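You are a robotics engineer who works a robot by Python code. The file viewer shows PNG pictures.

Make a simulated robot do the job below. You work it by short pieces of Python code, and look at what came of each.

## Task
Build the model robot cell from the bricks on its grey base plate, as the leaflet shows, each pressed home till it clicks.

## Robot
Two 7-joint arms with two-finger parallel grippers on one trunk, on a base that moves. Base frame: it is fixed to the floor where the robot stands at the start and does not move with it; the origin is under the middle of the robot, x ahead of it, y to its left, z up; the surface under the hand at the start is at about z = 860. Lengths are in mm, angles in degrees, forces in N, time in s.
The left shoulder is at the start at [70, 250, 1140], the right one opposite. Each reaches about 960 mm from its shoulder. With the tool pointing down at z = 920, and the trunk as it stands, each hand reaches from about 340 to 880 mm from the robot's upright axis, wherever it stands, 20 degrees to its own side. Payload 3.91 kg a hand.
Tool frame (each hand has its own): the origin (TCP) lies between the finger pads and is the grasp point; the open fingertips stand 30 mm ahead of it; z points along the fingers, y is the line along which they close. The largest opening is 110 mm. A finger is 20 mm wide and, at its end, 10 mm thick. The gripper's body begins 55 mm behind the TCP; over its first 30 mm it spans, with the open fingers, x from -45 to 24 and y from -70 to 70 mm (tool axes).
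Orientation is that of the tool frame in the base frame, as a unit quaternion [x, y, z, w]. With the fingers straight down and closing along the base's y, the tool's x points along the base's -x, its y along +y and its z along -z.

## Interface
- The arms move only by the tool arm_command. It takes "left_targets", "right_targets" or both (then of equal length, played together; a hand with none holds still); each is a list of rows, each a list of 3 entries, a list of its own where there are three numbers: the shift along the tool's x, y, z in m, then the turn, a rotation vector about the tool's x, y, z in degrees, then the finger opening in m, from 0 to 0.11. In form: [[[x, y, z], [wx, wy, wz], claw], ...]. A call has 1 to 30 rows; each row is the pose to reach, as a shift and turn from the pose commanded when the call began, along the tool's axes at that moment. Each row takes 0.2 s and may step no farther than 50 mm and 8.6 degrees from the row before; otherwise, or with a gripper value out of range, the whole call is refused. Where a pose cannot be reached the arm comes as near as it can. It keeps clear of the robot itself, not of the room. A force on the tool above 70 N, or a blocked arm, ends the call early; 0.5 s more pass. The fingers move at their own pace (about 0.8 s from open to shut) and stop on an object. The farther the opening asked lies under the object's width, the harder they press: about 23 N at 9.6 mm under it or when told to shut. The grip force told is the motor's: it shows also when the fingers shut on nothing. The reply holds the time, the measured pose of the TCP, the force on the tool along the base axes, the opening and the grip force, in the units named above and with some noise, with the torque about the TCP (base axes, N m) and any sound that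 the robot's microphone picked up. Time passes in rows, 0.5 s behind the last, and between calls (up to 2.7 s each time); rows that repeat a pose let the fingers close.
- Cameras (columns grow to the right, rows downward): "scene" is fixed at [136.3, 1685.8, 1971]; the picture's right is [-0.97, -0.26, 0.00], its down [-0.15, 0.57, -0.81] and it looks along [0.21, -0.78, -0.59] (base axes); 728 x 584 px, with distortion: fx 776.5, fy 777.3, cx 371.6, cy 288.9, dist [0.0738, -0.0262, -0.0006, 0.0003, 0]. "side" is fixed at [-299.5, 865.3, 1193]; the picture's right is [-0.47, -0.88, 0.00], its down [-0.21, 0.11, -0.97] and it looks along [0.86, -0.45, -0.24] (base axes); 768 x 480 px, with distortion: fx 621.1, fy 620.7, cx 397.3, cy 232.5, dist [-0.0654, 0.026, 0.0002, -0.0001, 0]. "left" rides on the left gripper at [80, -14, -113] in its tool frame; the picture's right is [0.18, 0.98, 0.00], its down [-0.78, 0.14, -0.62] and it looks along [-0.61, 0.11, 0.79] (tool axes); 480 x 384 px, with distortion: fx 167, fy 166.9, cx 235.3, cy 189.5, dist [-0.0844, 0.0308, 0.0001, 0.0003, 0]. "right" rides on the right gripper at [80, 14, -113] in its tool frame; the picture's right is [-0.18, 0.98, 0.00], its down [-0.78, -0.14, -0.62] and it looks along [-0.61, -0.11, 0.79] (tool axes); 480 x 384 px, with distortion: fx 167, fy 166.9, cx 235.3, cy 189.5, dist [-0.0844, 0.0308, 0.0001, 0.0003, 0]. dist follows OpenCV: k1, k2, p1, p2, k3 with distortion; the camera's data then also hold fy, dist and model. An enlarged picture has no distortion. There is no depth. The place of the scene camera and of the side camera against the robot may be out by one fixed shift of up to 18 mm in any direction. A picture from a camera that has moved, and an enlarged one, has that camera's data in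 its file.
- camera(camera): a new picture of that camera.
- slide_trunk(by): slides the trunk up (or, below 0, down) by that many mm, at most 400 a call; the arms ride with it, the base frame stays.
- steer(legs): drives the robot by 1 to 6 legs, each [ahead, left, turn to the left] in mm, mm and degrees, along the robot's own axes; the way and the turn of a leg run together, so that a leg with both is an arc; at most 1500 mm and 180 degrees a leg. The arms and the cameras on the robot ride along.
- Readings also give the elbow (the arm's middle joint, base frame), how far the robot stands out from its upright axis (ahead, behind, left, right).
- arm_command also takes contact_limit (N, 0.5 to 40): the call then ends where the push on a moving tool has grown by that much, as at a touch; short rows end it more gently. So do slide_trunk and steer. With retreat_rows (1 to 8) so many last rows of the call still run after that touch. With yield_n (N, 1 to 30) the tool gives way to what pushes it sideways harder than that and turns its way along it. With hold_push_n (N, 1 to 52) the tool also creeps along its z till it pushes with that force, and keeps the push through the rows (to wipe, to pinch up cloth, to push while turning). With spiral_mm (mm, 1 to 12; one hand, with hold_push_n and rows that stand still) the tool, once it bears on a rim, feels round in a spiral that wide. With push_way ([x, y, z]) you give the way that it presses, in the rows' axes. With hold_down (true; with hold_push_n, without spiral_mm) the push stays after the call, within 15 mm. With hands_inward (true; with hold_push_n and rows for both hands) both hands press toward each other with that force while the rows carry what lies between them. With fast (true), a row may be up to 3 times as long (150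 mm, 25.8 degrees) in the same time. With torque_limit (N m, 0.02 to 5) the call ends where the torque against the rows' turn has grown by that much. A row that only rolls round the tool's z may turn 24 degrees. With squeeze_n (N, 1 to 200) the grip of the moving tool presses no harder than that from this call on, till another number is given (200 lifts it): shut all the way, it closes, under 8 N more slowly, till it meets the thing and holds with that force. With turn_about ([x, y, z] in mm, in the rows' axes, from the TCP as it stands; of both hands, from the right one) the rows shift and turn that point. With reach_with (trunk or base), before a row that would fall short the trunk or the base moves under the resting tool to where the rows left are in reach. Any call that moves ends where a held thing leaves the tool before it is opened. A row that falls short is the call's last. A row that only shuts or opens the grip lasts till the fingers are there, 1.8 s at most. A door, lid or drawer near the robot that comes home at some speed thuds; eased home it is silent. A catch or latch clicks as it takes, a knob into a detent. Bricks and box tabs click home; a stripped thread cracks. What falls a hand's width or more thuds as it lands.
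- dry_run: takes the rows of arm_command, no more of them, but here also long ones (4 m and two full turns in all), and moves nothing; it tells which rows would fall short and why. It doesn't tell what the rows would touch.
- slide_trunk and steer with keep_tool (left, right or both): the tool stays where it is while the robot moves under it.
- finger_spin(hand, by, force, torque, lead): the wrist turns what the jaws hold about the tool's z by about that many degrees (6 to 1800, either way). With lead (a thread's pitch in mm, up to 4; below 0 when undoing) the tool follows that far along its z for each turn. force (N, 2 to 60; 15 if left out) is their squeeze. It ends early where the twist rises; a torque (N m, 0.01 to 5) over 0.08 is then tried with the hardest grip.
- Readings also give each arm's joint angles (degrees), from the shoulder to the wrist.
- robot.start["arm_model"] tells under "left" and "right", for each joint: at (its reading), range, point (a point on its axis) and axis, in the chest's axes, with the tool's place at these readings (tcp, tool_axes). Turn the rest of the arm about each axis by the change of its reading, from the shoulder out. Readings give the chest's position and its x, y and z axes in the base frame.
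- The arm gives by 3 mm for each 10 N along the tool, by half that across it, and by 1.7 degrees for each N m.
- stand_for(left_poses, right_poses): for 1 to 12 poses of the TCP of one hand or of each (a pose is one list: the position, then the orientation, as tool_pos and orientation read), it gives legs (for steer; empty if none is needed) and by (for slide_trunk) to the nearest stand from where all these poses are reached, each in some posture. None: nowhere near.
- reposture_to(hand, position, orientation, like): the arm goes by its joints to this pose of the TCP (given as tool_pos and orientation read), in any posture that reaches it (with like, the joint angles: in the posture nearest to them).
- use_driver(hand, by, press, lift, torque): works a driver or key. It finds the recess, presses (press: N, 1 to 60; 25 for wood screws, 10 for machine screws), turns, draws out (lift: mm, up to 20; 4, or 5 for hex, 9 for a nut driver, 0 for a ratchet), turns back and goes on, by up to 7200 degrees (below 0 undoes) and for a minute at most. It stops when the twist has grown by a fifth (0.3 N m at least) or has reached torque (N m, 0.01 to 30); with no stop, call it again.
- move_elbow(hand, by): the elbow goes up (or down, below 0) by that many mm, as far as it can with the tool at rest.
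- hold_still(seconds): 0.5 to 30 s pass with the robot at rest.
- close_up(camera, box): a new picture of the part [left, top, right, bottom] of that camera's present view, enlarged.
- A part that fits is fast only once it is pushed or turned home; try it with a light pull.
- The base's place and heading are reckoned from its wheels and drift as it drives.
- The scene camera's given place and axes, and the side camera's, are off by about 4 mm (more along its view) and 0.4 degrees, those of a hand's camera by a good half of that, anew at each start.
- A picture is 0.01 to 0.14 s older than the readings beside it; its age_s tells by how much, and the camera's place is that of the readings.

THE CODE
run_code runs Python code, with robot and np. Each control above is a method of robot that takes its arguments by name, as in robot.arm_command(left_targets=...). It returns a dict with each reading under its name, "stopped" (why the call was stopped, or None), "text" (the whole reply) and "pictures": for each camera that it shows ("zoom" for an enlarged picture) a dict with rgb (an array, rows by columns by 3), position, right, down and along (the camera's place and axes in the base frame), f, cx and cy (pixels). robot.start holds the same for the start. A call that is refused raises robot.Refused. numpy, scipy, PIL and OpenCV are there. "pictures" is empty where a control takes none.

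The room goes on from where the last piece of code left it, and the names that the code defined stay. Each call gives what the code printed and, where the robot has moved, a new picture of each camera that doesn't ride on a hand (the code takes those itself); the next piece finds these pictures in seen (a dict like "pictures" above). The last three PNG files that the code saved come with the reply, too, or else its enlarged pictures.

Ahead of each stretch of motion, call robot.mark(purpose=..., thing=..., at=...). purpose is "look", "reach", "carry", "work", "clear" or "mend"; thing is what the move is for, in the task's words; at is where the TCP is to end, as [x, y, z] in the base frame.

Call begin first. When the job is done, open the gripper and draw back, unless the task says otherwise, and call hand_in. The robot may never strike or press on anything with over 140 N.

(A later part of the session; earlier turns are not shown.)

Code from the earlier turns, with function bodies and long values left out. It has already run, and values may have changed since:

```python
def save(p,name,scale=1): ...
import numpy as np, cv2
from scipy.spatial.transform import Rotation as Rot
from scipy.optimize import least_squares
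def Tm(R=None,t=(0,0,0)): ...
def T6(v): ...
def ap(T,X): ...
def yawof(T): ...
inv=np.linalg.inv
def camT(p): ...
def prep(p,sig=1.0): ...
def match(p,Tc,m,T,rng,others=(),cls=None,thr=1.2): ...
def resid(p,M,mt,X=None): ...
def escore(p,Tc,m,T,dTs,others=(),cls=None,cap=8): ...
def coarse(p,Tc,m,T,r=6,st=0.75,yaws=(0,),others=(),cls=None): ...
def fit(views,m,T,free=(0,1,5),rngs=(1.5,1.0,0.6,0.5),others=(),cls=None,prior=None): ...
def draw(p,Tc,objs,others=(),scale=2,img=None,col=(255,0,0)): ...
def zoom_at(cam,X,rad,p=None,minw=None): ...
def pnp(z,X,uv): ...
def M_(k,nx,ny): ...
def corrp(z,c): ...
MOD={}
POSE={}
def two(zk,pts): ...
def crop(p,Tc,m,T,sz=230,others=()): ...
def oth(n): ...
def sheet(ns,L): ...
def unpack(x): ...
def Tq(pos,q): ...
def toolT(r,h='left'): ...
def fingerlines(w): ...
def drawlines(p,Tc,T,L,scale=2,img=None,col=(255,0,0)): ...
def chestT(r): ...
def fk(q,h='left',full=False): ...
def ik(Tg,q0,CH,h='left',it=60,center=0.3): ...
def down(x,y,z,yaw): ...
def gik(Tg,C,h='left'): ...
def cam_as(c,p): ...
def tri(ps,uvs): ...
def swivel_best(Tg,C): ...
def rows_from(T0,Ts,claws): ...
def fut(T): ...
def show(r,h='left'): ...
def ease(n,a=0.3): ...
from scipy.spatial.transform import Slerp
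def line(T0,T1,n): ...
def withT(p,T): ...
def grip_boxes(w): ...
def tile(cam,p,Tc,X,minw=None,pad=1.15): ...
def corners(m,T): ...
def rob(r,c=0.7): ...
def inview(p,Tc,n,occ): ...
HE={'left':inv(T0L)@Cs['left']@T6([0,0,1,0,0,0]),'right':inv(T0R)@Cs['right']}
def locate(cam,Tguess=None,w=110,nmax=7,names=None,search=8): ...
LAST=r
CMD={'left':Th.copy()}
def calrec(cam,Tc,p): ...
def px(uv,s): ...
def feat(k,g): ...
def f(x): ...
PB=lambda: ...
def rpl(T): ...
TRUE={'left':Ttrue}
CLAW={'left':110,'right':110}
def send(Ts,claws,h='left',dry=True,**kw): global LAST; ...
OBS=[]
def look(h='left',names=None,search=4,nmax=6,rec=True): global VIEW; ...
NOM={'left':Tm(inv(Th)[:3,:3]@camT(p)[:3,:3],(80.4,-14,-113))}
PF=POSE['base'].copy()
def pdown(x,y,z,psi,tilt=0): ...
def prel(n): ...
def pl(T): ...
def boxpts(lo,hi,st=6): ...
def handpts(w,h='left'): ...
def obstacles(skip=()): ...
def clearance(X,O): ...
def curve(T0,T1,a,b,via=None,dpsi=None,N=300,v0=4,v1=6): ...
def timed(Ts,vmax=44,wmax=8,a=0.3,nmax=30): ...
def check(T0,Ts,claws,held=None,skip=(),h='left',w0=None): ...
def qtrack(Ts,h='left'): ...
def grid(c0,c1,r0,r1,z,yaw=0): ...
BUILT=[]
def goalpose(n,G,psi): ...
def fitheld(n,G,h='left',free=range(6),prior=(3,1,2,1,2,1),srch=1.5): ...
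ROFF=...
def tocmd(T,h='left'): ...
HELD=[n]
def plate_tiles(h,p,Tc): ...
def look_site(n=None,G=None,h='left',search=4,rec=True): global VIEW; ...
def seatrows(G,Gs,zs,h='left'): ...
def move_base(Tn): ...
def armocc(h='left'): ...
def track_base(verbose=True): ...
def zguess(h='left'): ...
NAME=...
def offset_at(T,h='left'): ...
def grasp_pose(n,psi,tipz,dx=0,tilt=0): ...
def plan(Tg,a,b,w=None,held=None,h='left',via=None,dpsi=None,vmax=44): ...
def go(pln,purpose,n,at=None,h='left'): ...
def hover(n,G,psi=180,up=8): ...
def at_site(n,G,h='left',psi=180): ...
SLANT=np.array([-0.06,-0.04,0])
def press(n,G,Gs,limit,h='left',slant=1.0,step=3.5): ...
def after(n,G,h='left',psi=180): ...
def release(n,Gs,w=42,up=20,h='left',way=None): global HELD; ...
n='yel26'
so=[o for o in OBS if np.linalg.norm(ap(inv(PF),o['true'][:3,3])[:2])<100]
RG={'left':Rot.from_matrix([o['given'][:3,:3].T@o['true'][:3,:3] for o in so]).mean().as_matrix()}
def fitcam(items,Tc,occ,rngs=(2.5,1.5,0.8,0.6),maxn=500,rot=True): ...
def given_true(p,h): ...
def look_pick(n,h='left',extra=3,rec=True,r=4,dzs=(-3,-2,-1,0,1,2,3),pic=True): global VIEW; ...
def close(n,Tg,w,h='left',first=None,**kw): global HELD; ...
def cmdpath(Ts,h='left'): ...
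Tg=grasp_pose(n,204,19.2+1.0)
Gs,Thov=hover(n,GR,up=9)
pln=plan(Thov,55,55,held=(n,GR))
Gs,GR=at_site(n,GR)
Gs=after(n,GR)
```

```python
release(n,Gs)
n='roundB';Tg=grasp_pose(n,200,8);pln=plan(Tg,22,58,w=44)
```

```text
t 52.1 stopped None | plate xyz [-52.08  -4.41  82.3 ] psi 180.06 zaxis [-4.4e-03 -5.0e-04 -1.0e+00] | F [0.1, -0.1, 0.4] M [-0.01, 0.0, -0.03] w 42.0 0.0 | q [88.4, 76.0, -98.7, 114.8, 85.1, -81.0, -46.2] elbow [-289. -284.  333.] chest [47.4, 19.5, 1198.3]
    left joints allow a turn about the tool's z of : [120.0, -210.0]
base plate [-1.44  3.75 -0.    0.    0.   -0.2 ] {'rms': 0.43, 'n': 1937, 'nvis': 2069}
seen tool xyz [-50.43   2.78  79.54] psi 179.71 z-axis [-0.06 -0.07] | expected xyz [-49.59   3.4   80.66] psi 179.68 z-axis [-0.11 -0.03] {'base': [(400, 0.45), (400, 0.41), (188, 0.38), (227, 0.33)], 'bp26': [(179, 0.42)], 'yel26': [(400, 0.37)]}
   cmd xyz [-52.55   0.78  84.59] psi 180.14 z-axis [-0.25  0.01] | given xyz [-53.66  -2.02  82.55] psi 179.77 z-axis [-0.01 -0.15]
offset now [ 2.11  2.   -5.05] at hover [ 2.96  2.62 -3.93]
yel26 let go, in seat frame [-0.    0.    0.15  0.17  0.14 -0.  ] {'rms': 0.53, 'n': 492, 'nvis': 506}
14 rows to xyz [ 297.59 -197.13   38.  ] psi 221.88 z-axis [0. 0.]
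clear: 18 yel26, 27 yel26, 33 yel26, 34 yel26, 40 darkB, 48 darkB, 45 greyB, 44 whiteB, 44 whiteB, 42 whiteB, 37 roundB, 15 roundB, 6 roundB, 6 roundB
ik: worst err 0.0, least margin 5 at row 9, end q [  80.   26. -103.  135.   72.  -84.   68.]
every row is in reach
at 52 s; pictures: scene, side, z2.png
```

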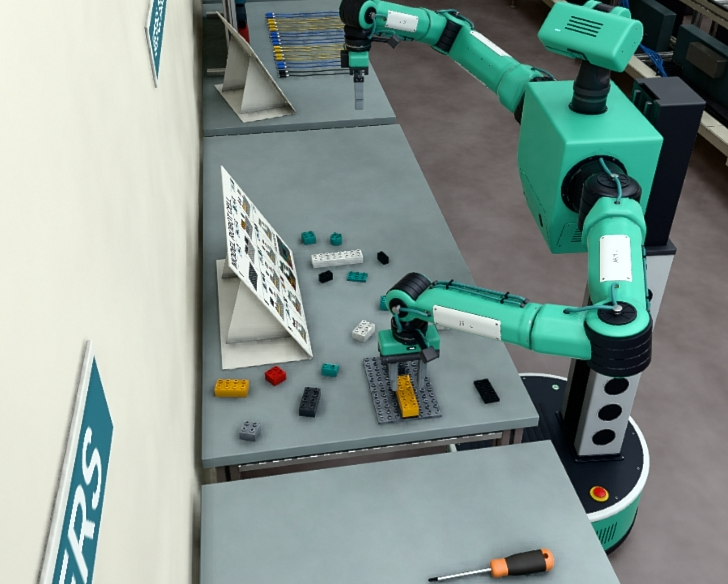

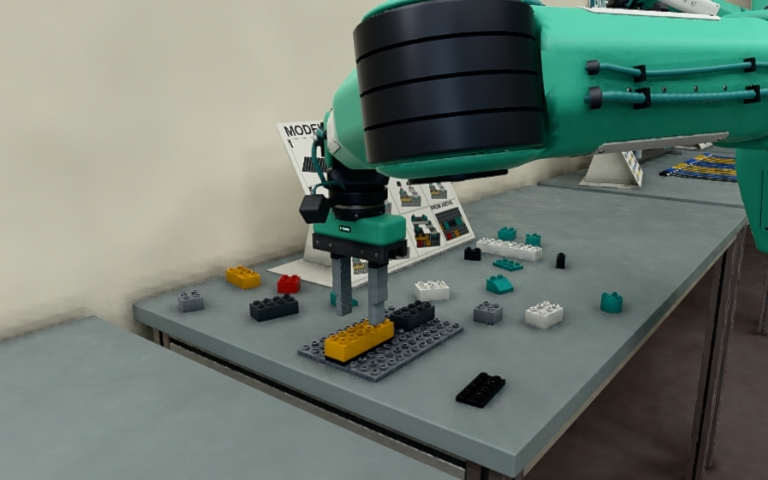

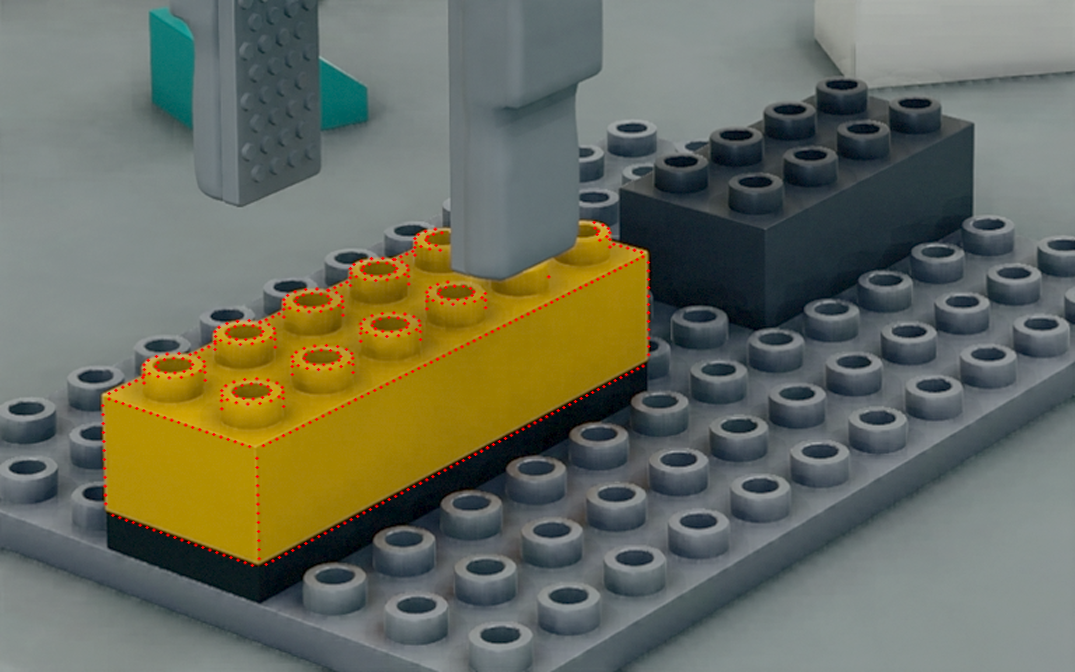

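```python
go(pln,'reach',n);look_pick(n)
```

```text
t 56.0 stopped None | plate xyz [ 298.06 -200.3    40.8 ] psi 222.17 zaxis [-0.0019 -0.006  -1.    ] | F [0.6, 0.0, 1.0] M [0.02, 0.0, -0.03] w 43.8 0.0 | q [78.9, 25.7, -102.1, 135.5, 71.1, -85.5, 68.3] elbow [-42. -56. 268.] chest [47.8, 18.7, 1197.6]
    left joints allow a turn about the tool's z of : [250.0, -110.0]
seen tool xyz [ 297.99 -197.78   38.21] psi 221.73 z-axis [ 0.02 -0.26] | expected xyz [ 297.59 -197.13   38.  ] psi 221.88 z-axis [ 0. -0.] {'roundB': [(224, 0.59)], 'whiteB': [(300, 0.52)], 'greyB': [(263, 0.57)]}
   cmd xyz [ 294.75 -197.81   41.93] psi 221.96 z-axis [-0.03 -0.12] | given xyz [ 295.3  -198.25   40.08] psi 221.92 z-axis [ 0.13 -0.3 ]
held roundB in tool [-0.23  0.84 38.21] rot [ -0.16  -0.21 -89.96] {'rms': 0.58, 'n': 221, 'nvis': 228}
at 56 s; pictures: scene, side, z1.png
```

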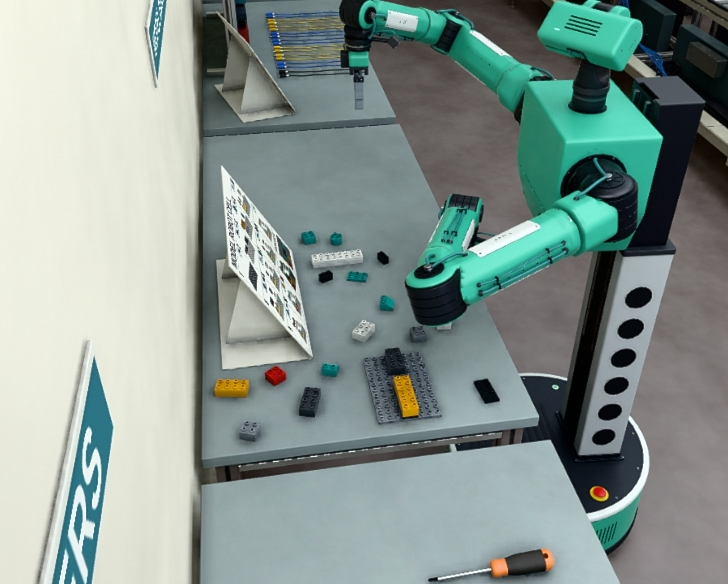

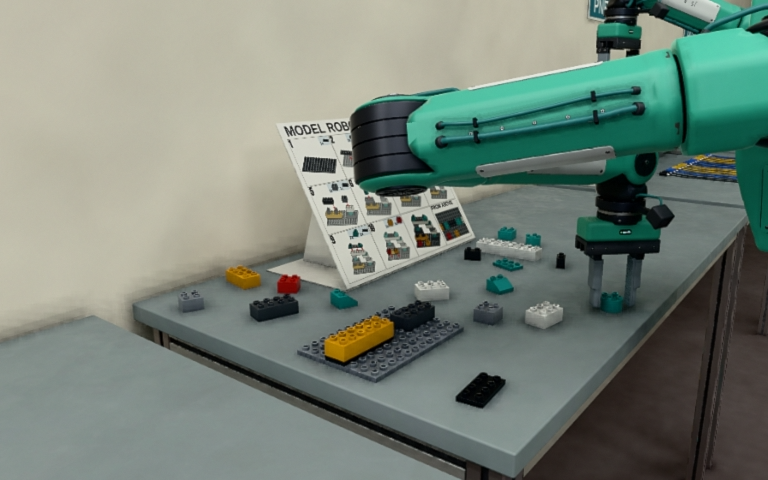

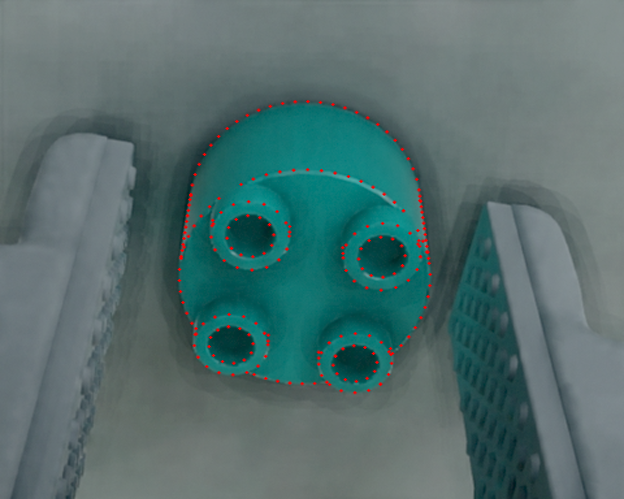

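```python
Tg=grasp_pose(n,200,8.2);GR=close(n,Tg,20)
assert 28<LAST['left_grip_width']<33
Gs,Thov=hover(n,GR,up=9);pln=plan(Thov,62,40,held=(n,GR))
```

```text
t 57.4 stopped None | plate xyz [ 297.46 -199.69   39.8 ] psi 222.06 zaxis [-2.8e-03 -4.0e-04 -1.0e+00] | F [0.1, 0.7, 0.5] M [0.01, 0.03, 0.02] w 30.3 22.6 | q [79.1, 25.7, -102.1, 135.7, 70.8, -85.7, 68.5] elbow [-47. -61. 268.] chest [47.8, 18.8, 1197.6]
    left_mean force : [0.03, -0.23, 0.21]
    right_mean force : [-0.22, -0.29, -0.09]
    left joints allow a turn about the tool's z of : [250.0, -110.0]
seen tool xyz [ 297.37 -197.63   38.72] psi 221.63 z-axis [-0.11  0.2 ] | expected xyz [ 297.61 -197.18   38.2 ] psi 221.73 z-axis [ 0.02 -0.26] {'roundB': [(189, 0.86)], 'whiteB': [(300, 0.52)], 'greyB': [(266, 0.63)]}
   cmd xyz [ 294.38 -197.21   41.92] psi 221.96 z-axis [-0.03 -0.12] | given xyz [ 295.16 -198.86   41.59] psi 221.82 z-axis [0.   0.16]
held roundB in tool [ 0.19 -0.05 38.72] rot [ 6.000e-02  2.200e-01 -8.975e+01] {'rms': 0.6, 'n': 194, 'nvis': 200}
12 rows to xyz [62.71  3.43 73.32] psi 179.55 z-axis [0.06 0.22]
clear: 5 table, 22 table, 46 table, 43 whiteB, 42 whiteB, 43 whiteB, 45 greyB, 47 greyB, 42 darkB, 36 darkB, 14 darkB, 5 darkB
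ik: worst err 0.0, least margin 6 at row 2, end q [  88.   63. -100.  118.   84.  -80.  -30.]
every row is in reach
at 57 s; pictures: scene, side, z1.png
```

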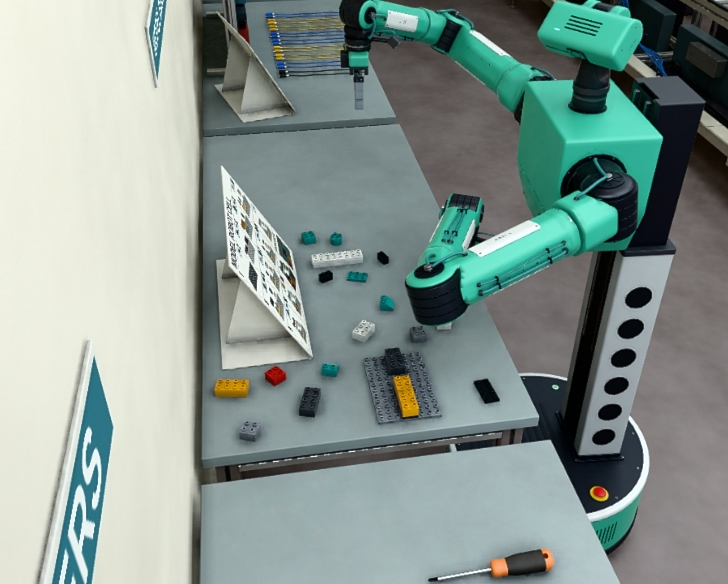

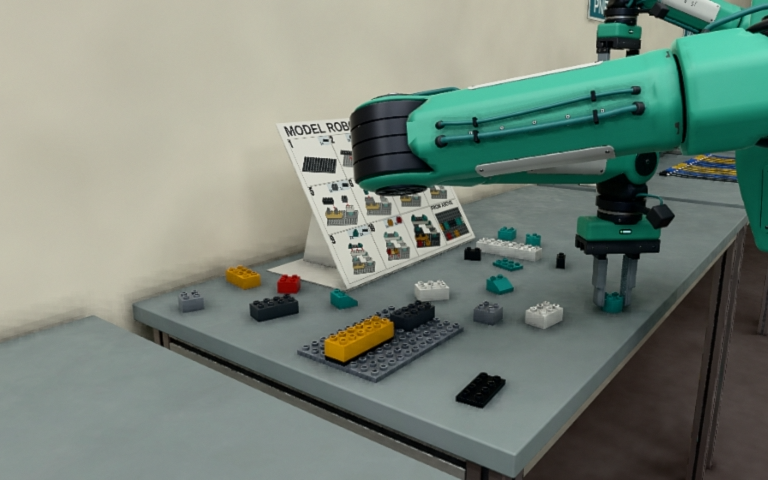

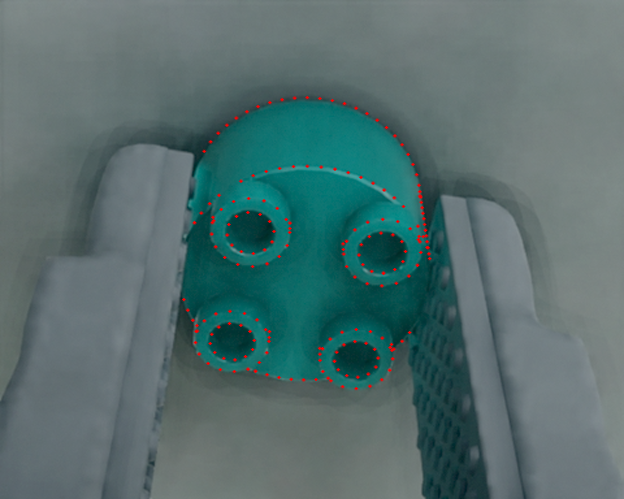

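```python
go(pln,'carry',n,Gs@inv(GR));Gs,GR=at_site(n,GR)
```

```text
t 60.8 stopped None | plate xyz [62.14 -2.32 76.7 ] psi 180.04 zaxis [-0.0017 -0.0011 -1.    ] | F [-0.5, -0.8, 0.6] M [0.0, 0.02, 0.02] w 30.3 23.0 | q [87.1, 62.8, -98.0, 118.0, 83.8, -81.2, -29.7] elbow [-247. -202.  326.] chest [46.9, 19.6, 1195.5]
    left joints allow a turn about the tool's z of : [140.0, -200.0]
base plate [-1.43  3.78 -0.    0.    0.   -0.2 ] {'rms': 0.45, 'n': 2027, 'nvis': 2192}
seen tool xyz [63.11  3.84 74.19] psi 179.68 z-axis [ 0.19 -0.07] | expected xyz [62.71  3.43 73.32] psi 179.55 z-axis [0.06 0.22] {'base': [(400, 0.54), (400, 0.43), (400, 0.41), (400, 0.36)], 'darkB': [(190, 0.58)], 'yel26': [(348, 0.39)]}
   cmd xyz [59.75  1.24 77.04] psi 179.63 z-axis [-0.04  0.15] | given xyz [60.37  1.59 76.93] psi 179.86 z-axis [ 0.18 -0.13]
held roundB in tool [ 0.15 -0.07 38.72] rot [ 6.000e-02  2.200e-01 -8.974e+01] {'rms': 0.6, 'n': 196, 'nvis': 200}
brick in seat frame (hand cam) [ 0.18 -0.53  9.87 -0.14  0.29  0.14]
   side cam [ 0.7  -1.06 10.16] {'rms': 0.66, 'n': 143, 'nvis': 154}
at 61 s; pictures: scene, side, z1.png
```

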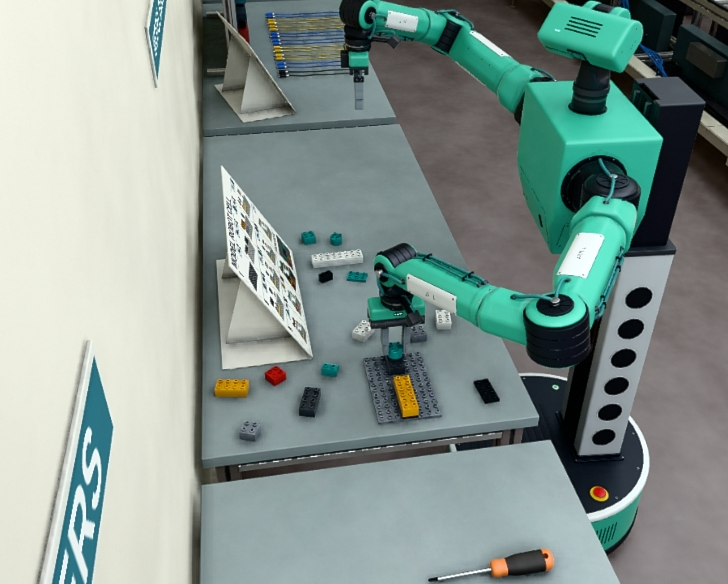

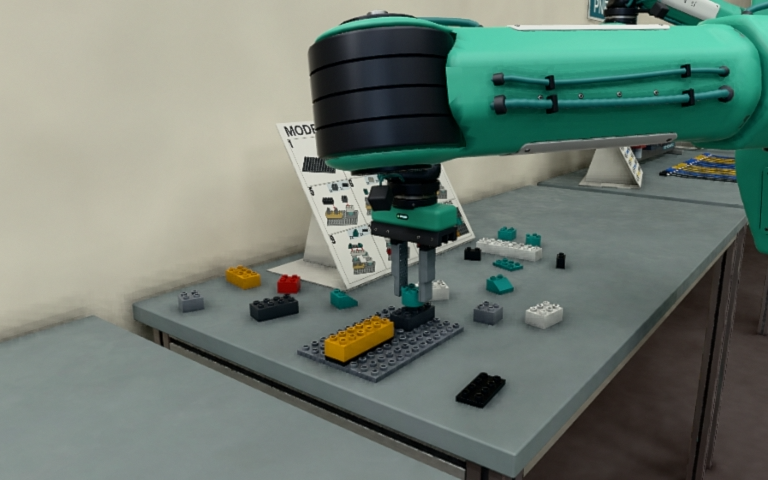

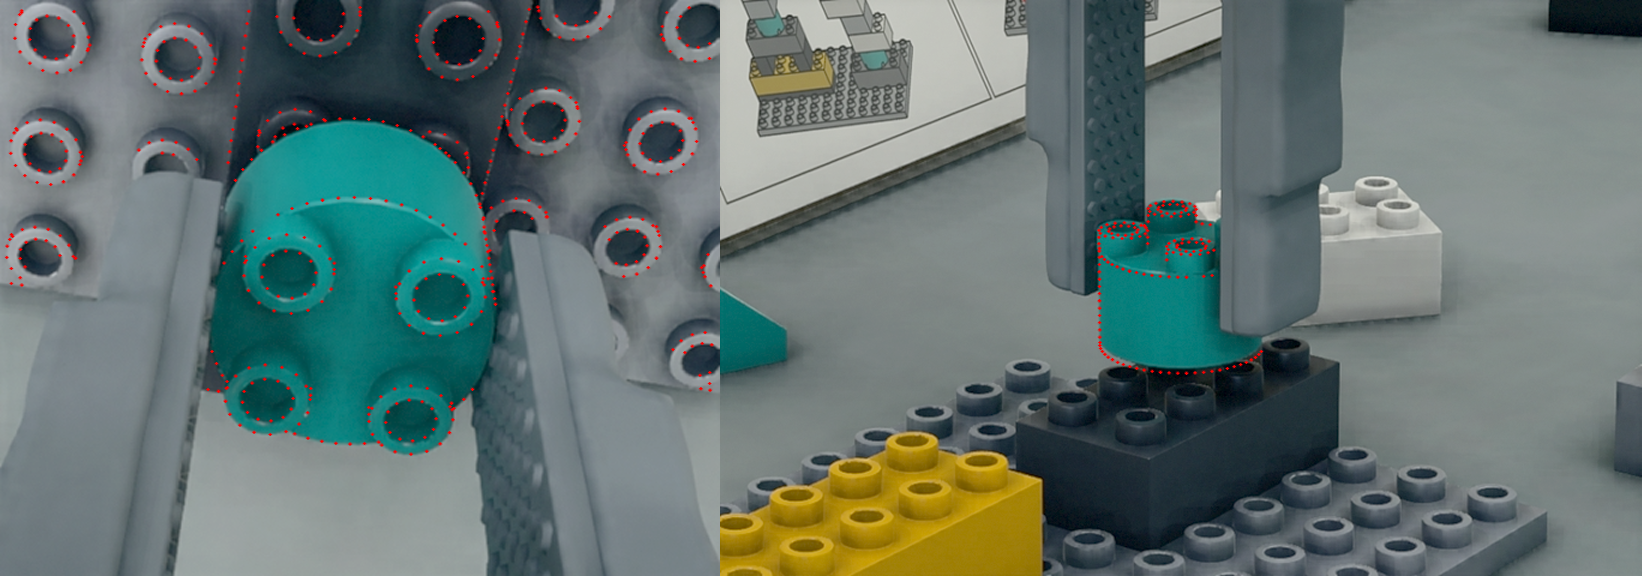

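```python
def press(n,G,Gs,limit,h='left',slant=1.0,step=3.5):
    z0=(TRUE[h]@G)[2,3]-Gs[2,3];depth=3-(limit*0.47+10)
    zs=[max((z0+5.4)/2,5.6),5.4,4.1,2.8,0.6]+list(np.arange(0.6-step,depth-step,-step))
    Ts=seatrows(G,Gs,zs,h);Ts=[Tm(None,PF[:3,:3]@SLANT*slant*max(0,3-z))@T for T,z in zip(Ts,zs)]
    C0=Ts[3].copy();d=TRUE[h][:3,3]-CMD[h][:3,3]
    robot.mark(purpose='work',thing=NAME[n],at=(Gs@inv(G))[:3,3].round().tolist())
    r=send(Ts,[CLAW[h]]*len(Ts),h,dry=False,contact_limit=limit)
    if r['stopped']:
        CMD[h]=Tm(None,(0,0,-2.8))@C0;TRUE[h]=Tm(TRUE[h][:3,:3],CMD[h][:3,3]+d)
    return r
r=press(n,GR,Gs,22);Gs=after(n,GR)
```

```text
t 63.2 stopped stopped in row 10 (left hand): the force on the tool changed by as much as was asked; the commanded pose now lies on the row's line, as far along as the tool got | plate xyz [61.74 -1.06 65.  ] psi 180.2 zaxis [-5.0e-04  4.4e-03 -1.0e+00] | F [0.3, 0.0, 0.8] M [-0.05, -0.01, 0.01] w 30.3 23.3 | q [85.6, 62.8, -98.0, 117.8, 82.2, -80.2, -29.6] elbow [-245. -205.  319.] chest [46.9, 19.6, 1195.2]
    left joints allow a turn about the tool's z of : [140.0, -200.0]
    heard : click
    stopped in row 10 (left hand) : the force on the tool changed by as much as was asked; the commanded pose now lies on the row's line, as far along as the tool got
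base plate [-1.52  3.84 -0.    0.    0.   -0.18] {'rms': 0.44, 'n': 2016, 'nvis': 2195}
brick in seat frame (side cam) [ 0.    0.    0.24 -0.19  0.02  0.  ] {'rms': 0.61, 'n': 136, 'nvis': 146}
seen tool xyz [62.97  3.71 62.81] psi 179.67 z-axis [0.24 0.29] | expected xyz [62.57  3.65 63.92] psi 179.68 z-axis [ 0.19 -0.07] {'base': [(400, 0.49), (400, 0.41), (400, 0.41), (400, 0.37)], 'bp26': [(81, 0.49)], 'darkB': [(230, 0.56)], 'yel26': [(365, 0.41)]}
   cmd xyz [59.22  1.05 67.18] psi 179.63 z-axis [-0.04  0.15] | given xyz [61.23  0.12 65.11] psi 179.84 z-axis [0.35 0.11]
tool over its seat place [ 0.39  0.15 -1.51]
at 63 s; pictures: scene, side, z2.png
```

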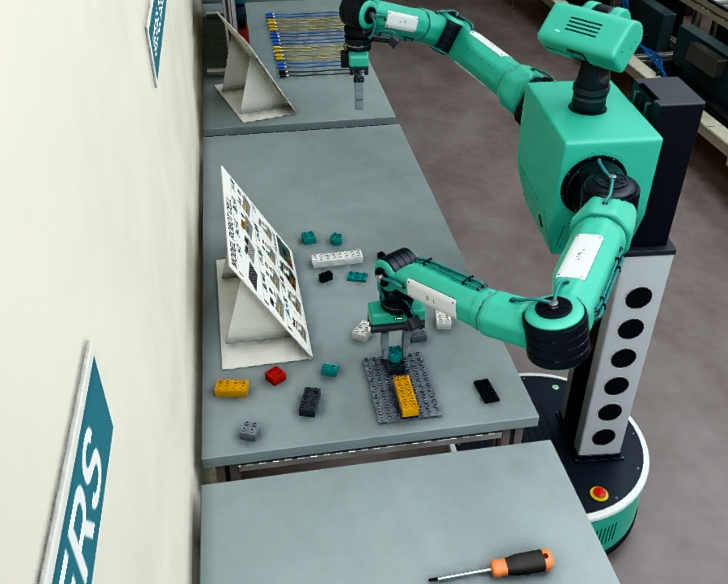

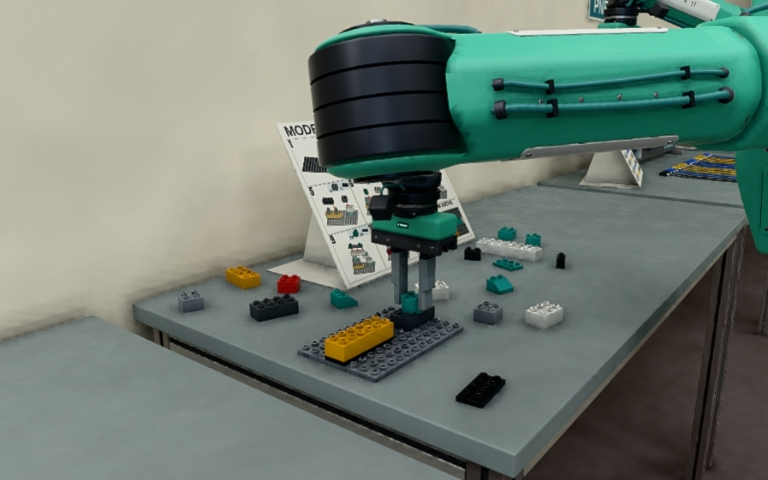

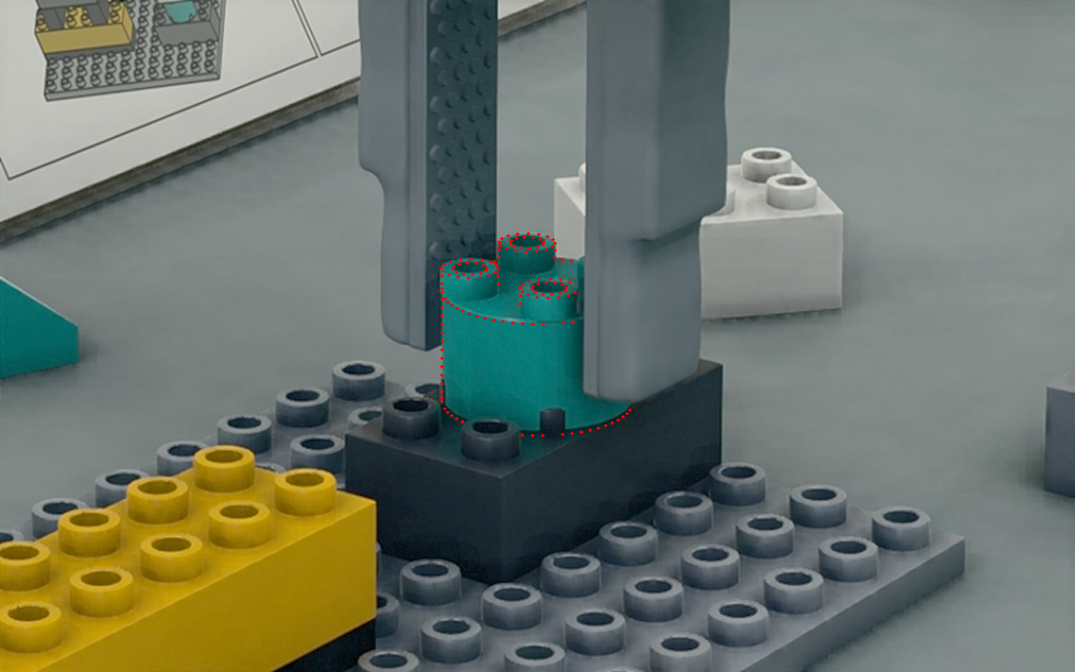

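```python
release(n,Gs,w=44,up=26)
n='b12A';Tg=grasp_pose(n,190,8);pln=plan(Tg,15,60,w=44)
```

```text
t 64.9 stopped None | plate xyz [60.54 -2.98 90.3 ] psi 180.17 zaxis [-5.0e-04  4.4e-03 -1.0e+00] | F [-0.6, 0.3, -0.3] M [-0.02, -0.02, -0.02] w 44.3 0.1 | q [87.5, 63.3, -96.3, 118.6, 84.6, -82.9, -29.7] elbow [-248. -207.  330.] chest [46.9, 19.6, 1195.5]
    left joints allow a turn about the tool's z of : [140.0, -200.0]
base plate [-1.53  3.75 -0.    0.    0.   -0.19] {'rms': 0.44, 'n': 2024, 'nvis': 2188}
seen tool xyz [62.65  3.12 88.45] psi 179.65 z-axis [0.18 0.27] | expected xyz [62.57  3.65 87.87] psi 179.67 z-axis [0.24 0.29] {'base': [(400, 0.53), (400, 0.48), (400, 0.41), (400, 0.38)], 'bp26': [(89, 0.4)], 'darkB': [(289, 0.52)], 'yel26': [(400, 0.38)], 'roundB': [(224, 0.57)]}
   cmd xyz [59.22  1.05 90.73] psi 179.63 z-axis [-0.04  0.15] | given xyz [60.31 -0.54 90.28] psi 179.91 z-axis [0.26 0.05]
offset now [ 3.44  2.06 -2.28] at hover [ 3.36  2.6  -2.86]
roundB let go, in seat frame [-0.    0.    0.26 -0.19 -0.2  -0.  ] {'rms': 0.6, 'n': 185, 'nvis': 201}
12 rows to xyz [406.31 107.94  38.  ] psi 203.54 z-axis [0. 0.]
clear: 15 roundB, 20 roundB, 31 roundB, 48 whiteA, 48 whiteA, 52 whiteA, 58 slopeB, 69 table, 44 b12A, 21 b12A, 6 b12A, 6 b12A
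ik: worst err 0.0, least margin 26 at row 0, end q [ 84.  10. -97.  76.  86. -81.   5.]
every row is in reach
at 65 s; pictures: scene, side, z2.png
```

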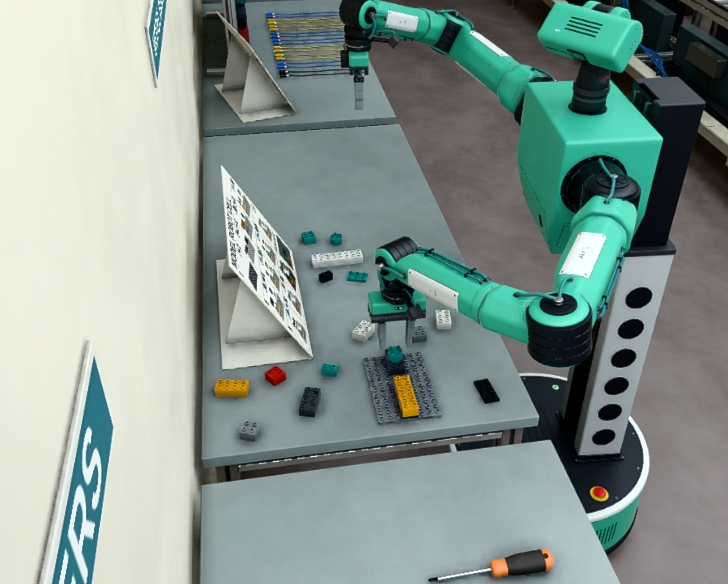

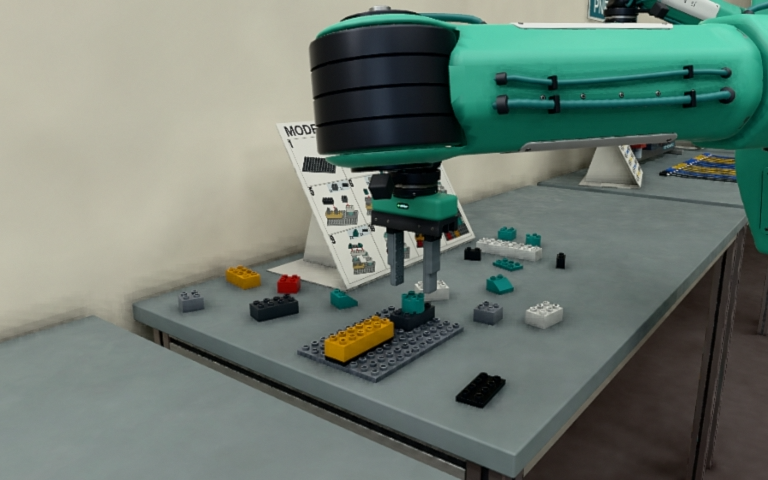

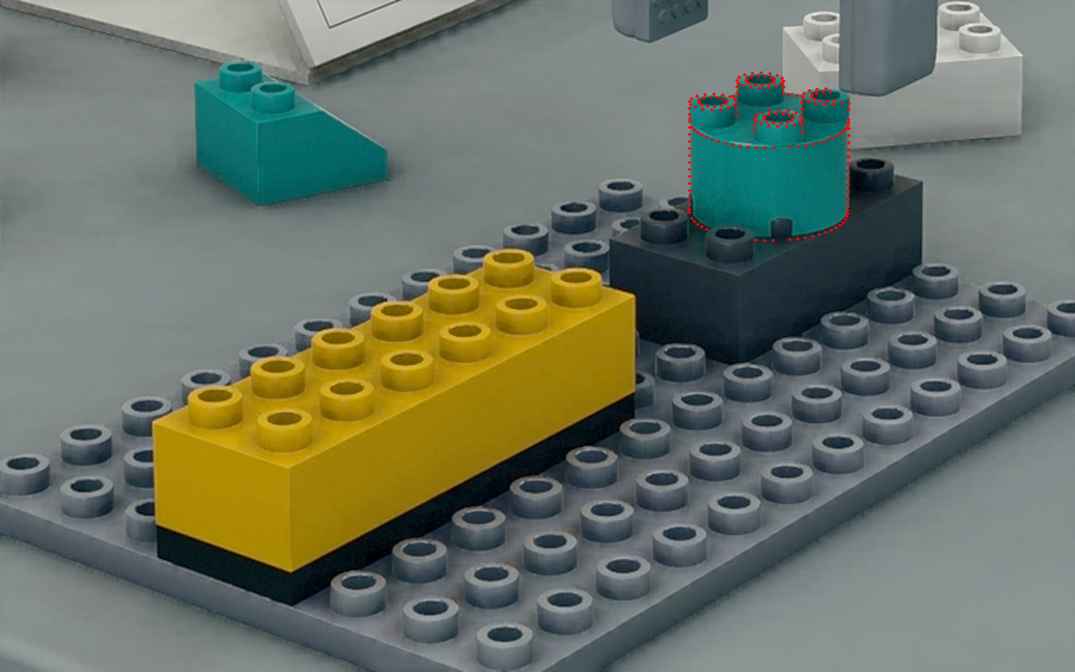

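```python
def pick(n,pln,psi,tipz,w,wrange,dx=0,tilt=0,h='left'):
    go(pln,'reach',n,h=h);G=look_pick(n,h)
    Tg=grasp_pose(n,psi,tipz,dx,tilt);d=Tg[:3,3]-TRUE[h][:3,3];print('left to go',d.round(2))
    assert np.linalg.norm(d[:2])<3 and abs(d[2])<4
    first=[CLAW[h],34] if (w<20 and d[2]>0.5) else None
    G=close(n,Tg,w,h,first=first)
    assert wrange[0]<LAST[h+'_grip_width']<wrange[1]
    return G
GR=pick(n,pln,190,8,20,(28,33))
Gs,Thov=hover(n,GR,up=9);pln=plan(Thov,75,45,held=(n,GR))
```

```text
t 68.3 stopped None | plate xyz [403.62 105.1   41.2 ] psi 203.75 zaxis [-0.     -0.0028 -1.    ] | F [-0.2, 1.0, -0.2] M [-0.01, 0.01, 0.02] w 44.3 0.0 | q [83.0, 10.6, -95.8, 77.0, 84.8, -81.5, 5.3] elbow [ 63. -32. 288.] chest [49.1, 18.4, 1196.6]
    left joints allow a turn about the tool's z of : [170.0, -170.0]
seen tool xyz [407.35 107.84  38.94] psi 203.21 z-axis [ 0.15 -0.04] | expected xyz [406.31 107.94  38.  ] psi 203.54 z-axis [-0. -0.] {'b12A': [(183, 0.62)], 'tealp': [(300, 0.53)], 'b12B': [(172, 0.85)]}
   cmd xyz [402.16 106.95  40.86] psi 203.63 z-axis [-0.06 -0.11] | given xyz [402.62 105.18  40.7 ] psi 203.40 z-axis [ 0.24 -0.11]
held b12A in tool [ 1.01  0.59 38.94] rot [ 1.0000e-01  1.2000e-01 -1.7999e+02] {'rms': 0.58, 'n': 184, 'nvis': 193}
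left to go [-0.35  1.01 -0.94]
t 69.2 stopped None | plate xyz [402.14 103.58  38.4 ] psi 203.64 zaxis [-0.0015 -0.0042 -1.    ] | F [-0.8, 0.7, 0.7] M [0.0, -0.03, 0.0] w 30.6 23.3 | q [83.0, 10.7, -95.8, 76.9, 84.8, -81.5, 5.1] elbow [ 62. -32. 287.] chest [49.0, 18.3, 1196.6]
    left_mean force : [0.46, 0.17, 0.67]
    right_mean force : [-0.13, -0.11, -0.29]
    left joints allow a turn about the tool's z of : [170.0, -170.0]
seen tool xyz [406.35 108.16  37.91] psi 203.14 z-axis [ 0.06 -0.07] | expected xyz [406.29 107.95  38.  ] psi 203.21 z-axis [ 0.15 -0.04] {'b12A': [(71, 0.8)], 'tealp': [(300, 0.58)], 'b12B': [(175, 0.92)]}
   cmd xyz [401.1  107.07  39.92] psi 203.63 z-axis [-0.06 -0.11] | given xyz [401.4  106.22  40.87] psi 203.33 z-axis [ 0.15 -0.14]
held b12A in tool [ 1.17  0.05 37.91] rot [9.0000e-02 3.0000e-02 1.7967e+02] {'rms': 0.67, 'n': 119, 'nvis': 132}
16 rows to xyz [-24.38   3.84  78.91] psi 180.13 z-axis [ 0.03 -0.09]
clear: 4 table, 18 table, 42 table, 61 tealp, 74 table, 77 table, 63 whiteA, 56 whiteA, 57 whiteA, 49 roundB, 34 roundB, 34 roundB, 37 roundB, 31 yel26, 12 yel26, 5 yel26
ik: worst err 0.0, least margin 28 at row 12, end q [ 87.  73. -98. 115.  85. -81. -43.]
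every row is in reach
at 69 s; pictures: scene, side, z1.png
```

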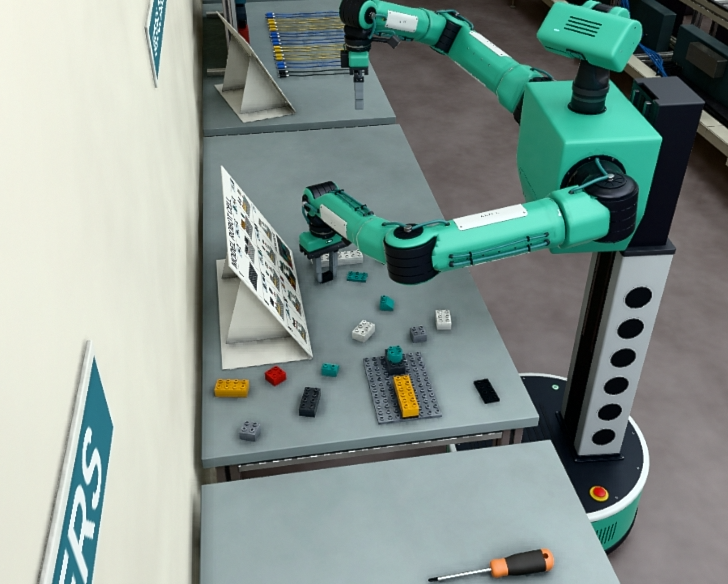

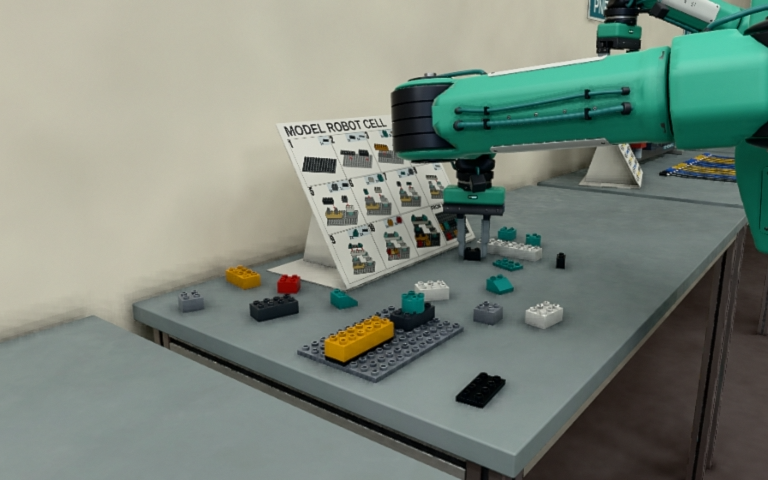

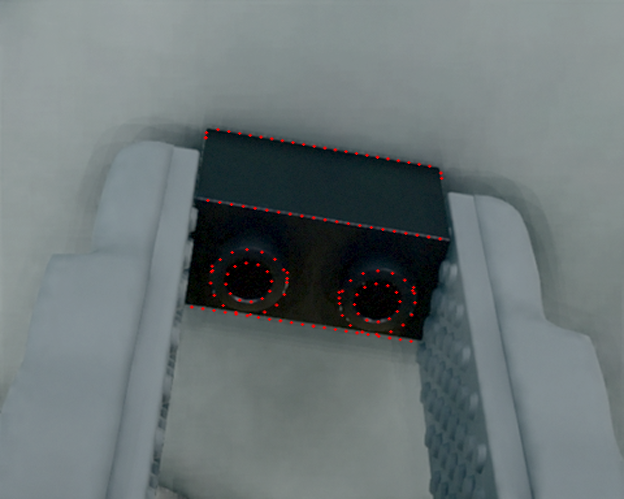

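```python
go(pln,'carry',n,Gs@inv(GR));Gs,GR=at_site(n,GR)
```

```text
t 73.6 stopped None | plate xyz [-25.15  -2.04  81.  ] psi 180.6 zaxis [ 0.001  -0.0089 -1.    ] | F [0.6, 0.5, -0.2] M [-0.05, 0.02, -0.02] w 30.6 23.2 | q [83.9, 73.1, -93.9, 115.4, 84.5, -82.2, -42.2] elbow [-279. -266.  325.] chest [46.7, 20.2, 1200.1]
    left joints allow a turn about the tool's z of : [130.0, -210.0]
base plate [-1.51  3.71 -0.    0.    0.   -0.19] {'rms': 0.45, 'n': 1845, 'nvis': 1987}
seen tool xyz [-24.39   4.62  79.16] psi 180.23 z-axis [ 0.15 -0.51] | expected xyz [-24.38   3.84  78.91] psi 180.13 z-axis [ 0.03 -0.09] {'base': [(400, 0.44), (400, 0.42), (351, 0.41), (217, 0.38)], 'bp26': [(45, 0.76)], 'yel26': [(400, 0.41)]}
   cmd xyz [-27.26   1.26  80.82] psi 180.22 z-axis [-0.07 -0.16] | given xyz [-27.53   0.46  83.15] psi 180.46 z-axis [ 0.23 -0.7 ]
held b12A in tool [ 1.12  0.04 37.91] rot [9.000e-02 3.000e-02 1.797e+02] {'rms': 0.7, 'n': 121, 'nvis': 132}
brick in seat frame (hand cam) [ 0.1   0.53  9.25 -0.42 -0.13  0.12]
   side cam [0.44 1.37 9.49] {'rms': 0.56, 'n': 89, 'nvis': 108}
at 74 s; pictures: scene, side, z1.png
```

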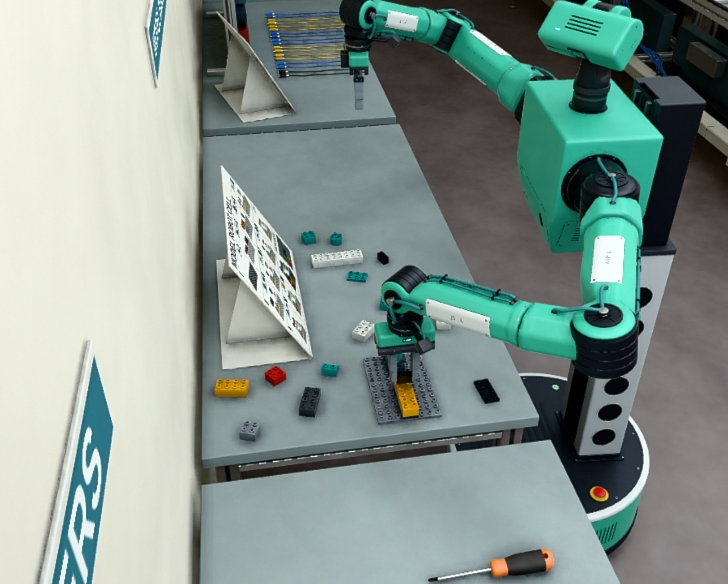

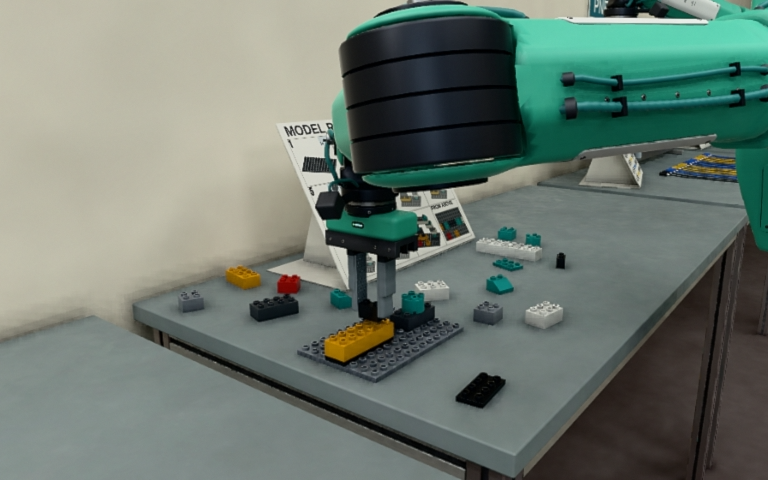

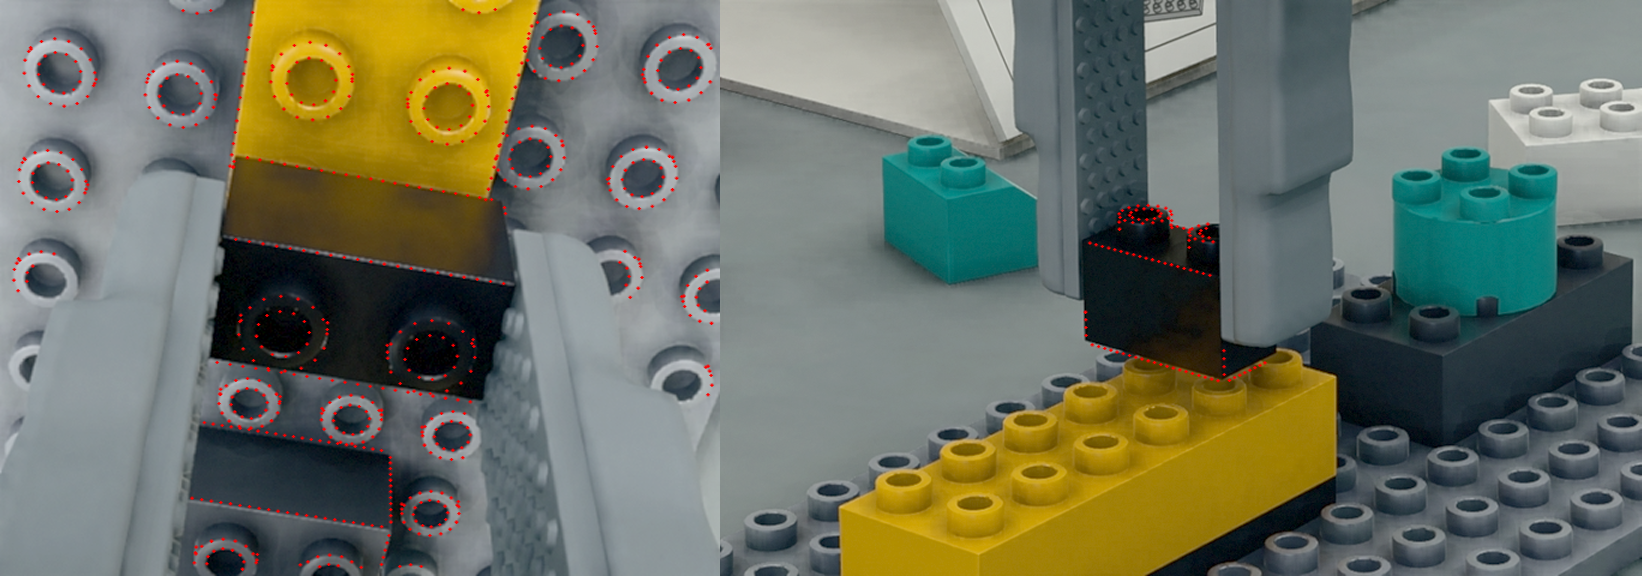

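```python
r=press(n,GR,Gs,18);Gs=after(n,GR)
```

```text
t 75.8 stopped stopped in row 9 (left hand): the force on the tool changed by as much as was asked; the commanded pose now lies on the row's line, as far along as the tool got | plate xyz [-25.86  -3.    71.8 ] psi 180.6 zaxis [-6.0e-04 -2.8e-03 -1.0e+00] | F [0.8, 1.0, 2.0] M [0.04, -0.03, 0.0] w 30.6 22.8 | q [82.6, 73.1, -93.9, 115.3, 83.2, -81.2, -42.0] elbow [-280. -264.  322.] chest [46.6, 19.9, 1199.9]
    left joints allow a turn about the tool's z of : [130.0, -210.0]
    heard : click
    stopped in row 9 (left hand) : the force on the tool changed by as much as was asked; the commanded pose now lies on the row's line, as far along as the tool got
base plate [-2.39  3.86 -0.    0.    0.   -0.09] {'rms': 0.44, 'n': 1834, 'nvis': 1969}
brick in seat frame (side cam) [ 0.   -0.    0.53 -0.61 -0.05 -0.  ] {'rms': 0.61, 'n': 86, 'nvis': 100}
seen tool xyz [-24.61   4.27  69.71] psi 180.17 z-axis [-0.04 -0.18] | expected xyz [-24.51   4.08  69.71] psi 180.23 z-axis [ 0.15 -0.51] {'base': [(400, 0.44), (400, 0.42), (302, 0.44), (191, 0.4)], 'bp26': [(44, 0.79)], 'yel26': [(400, 0.42)]}
   cmd xyz [-27.38   0.72  71.57] psi 180.22 z-axis [-0.07 -0.16] | given xyz [-27.62   1.49  71.65] psi 180.45 z-axis [ 0.07 -0.17]
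tool over its seat place [ 0.68  0.35 -0.2 ]
at 76 s; pictures: scene, side, z2.png
```

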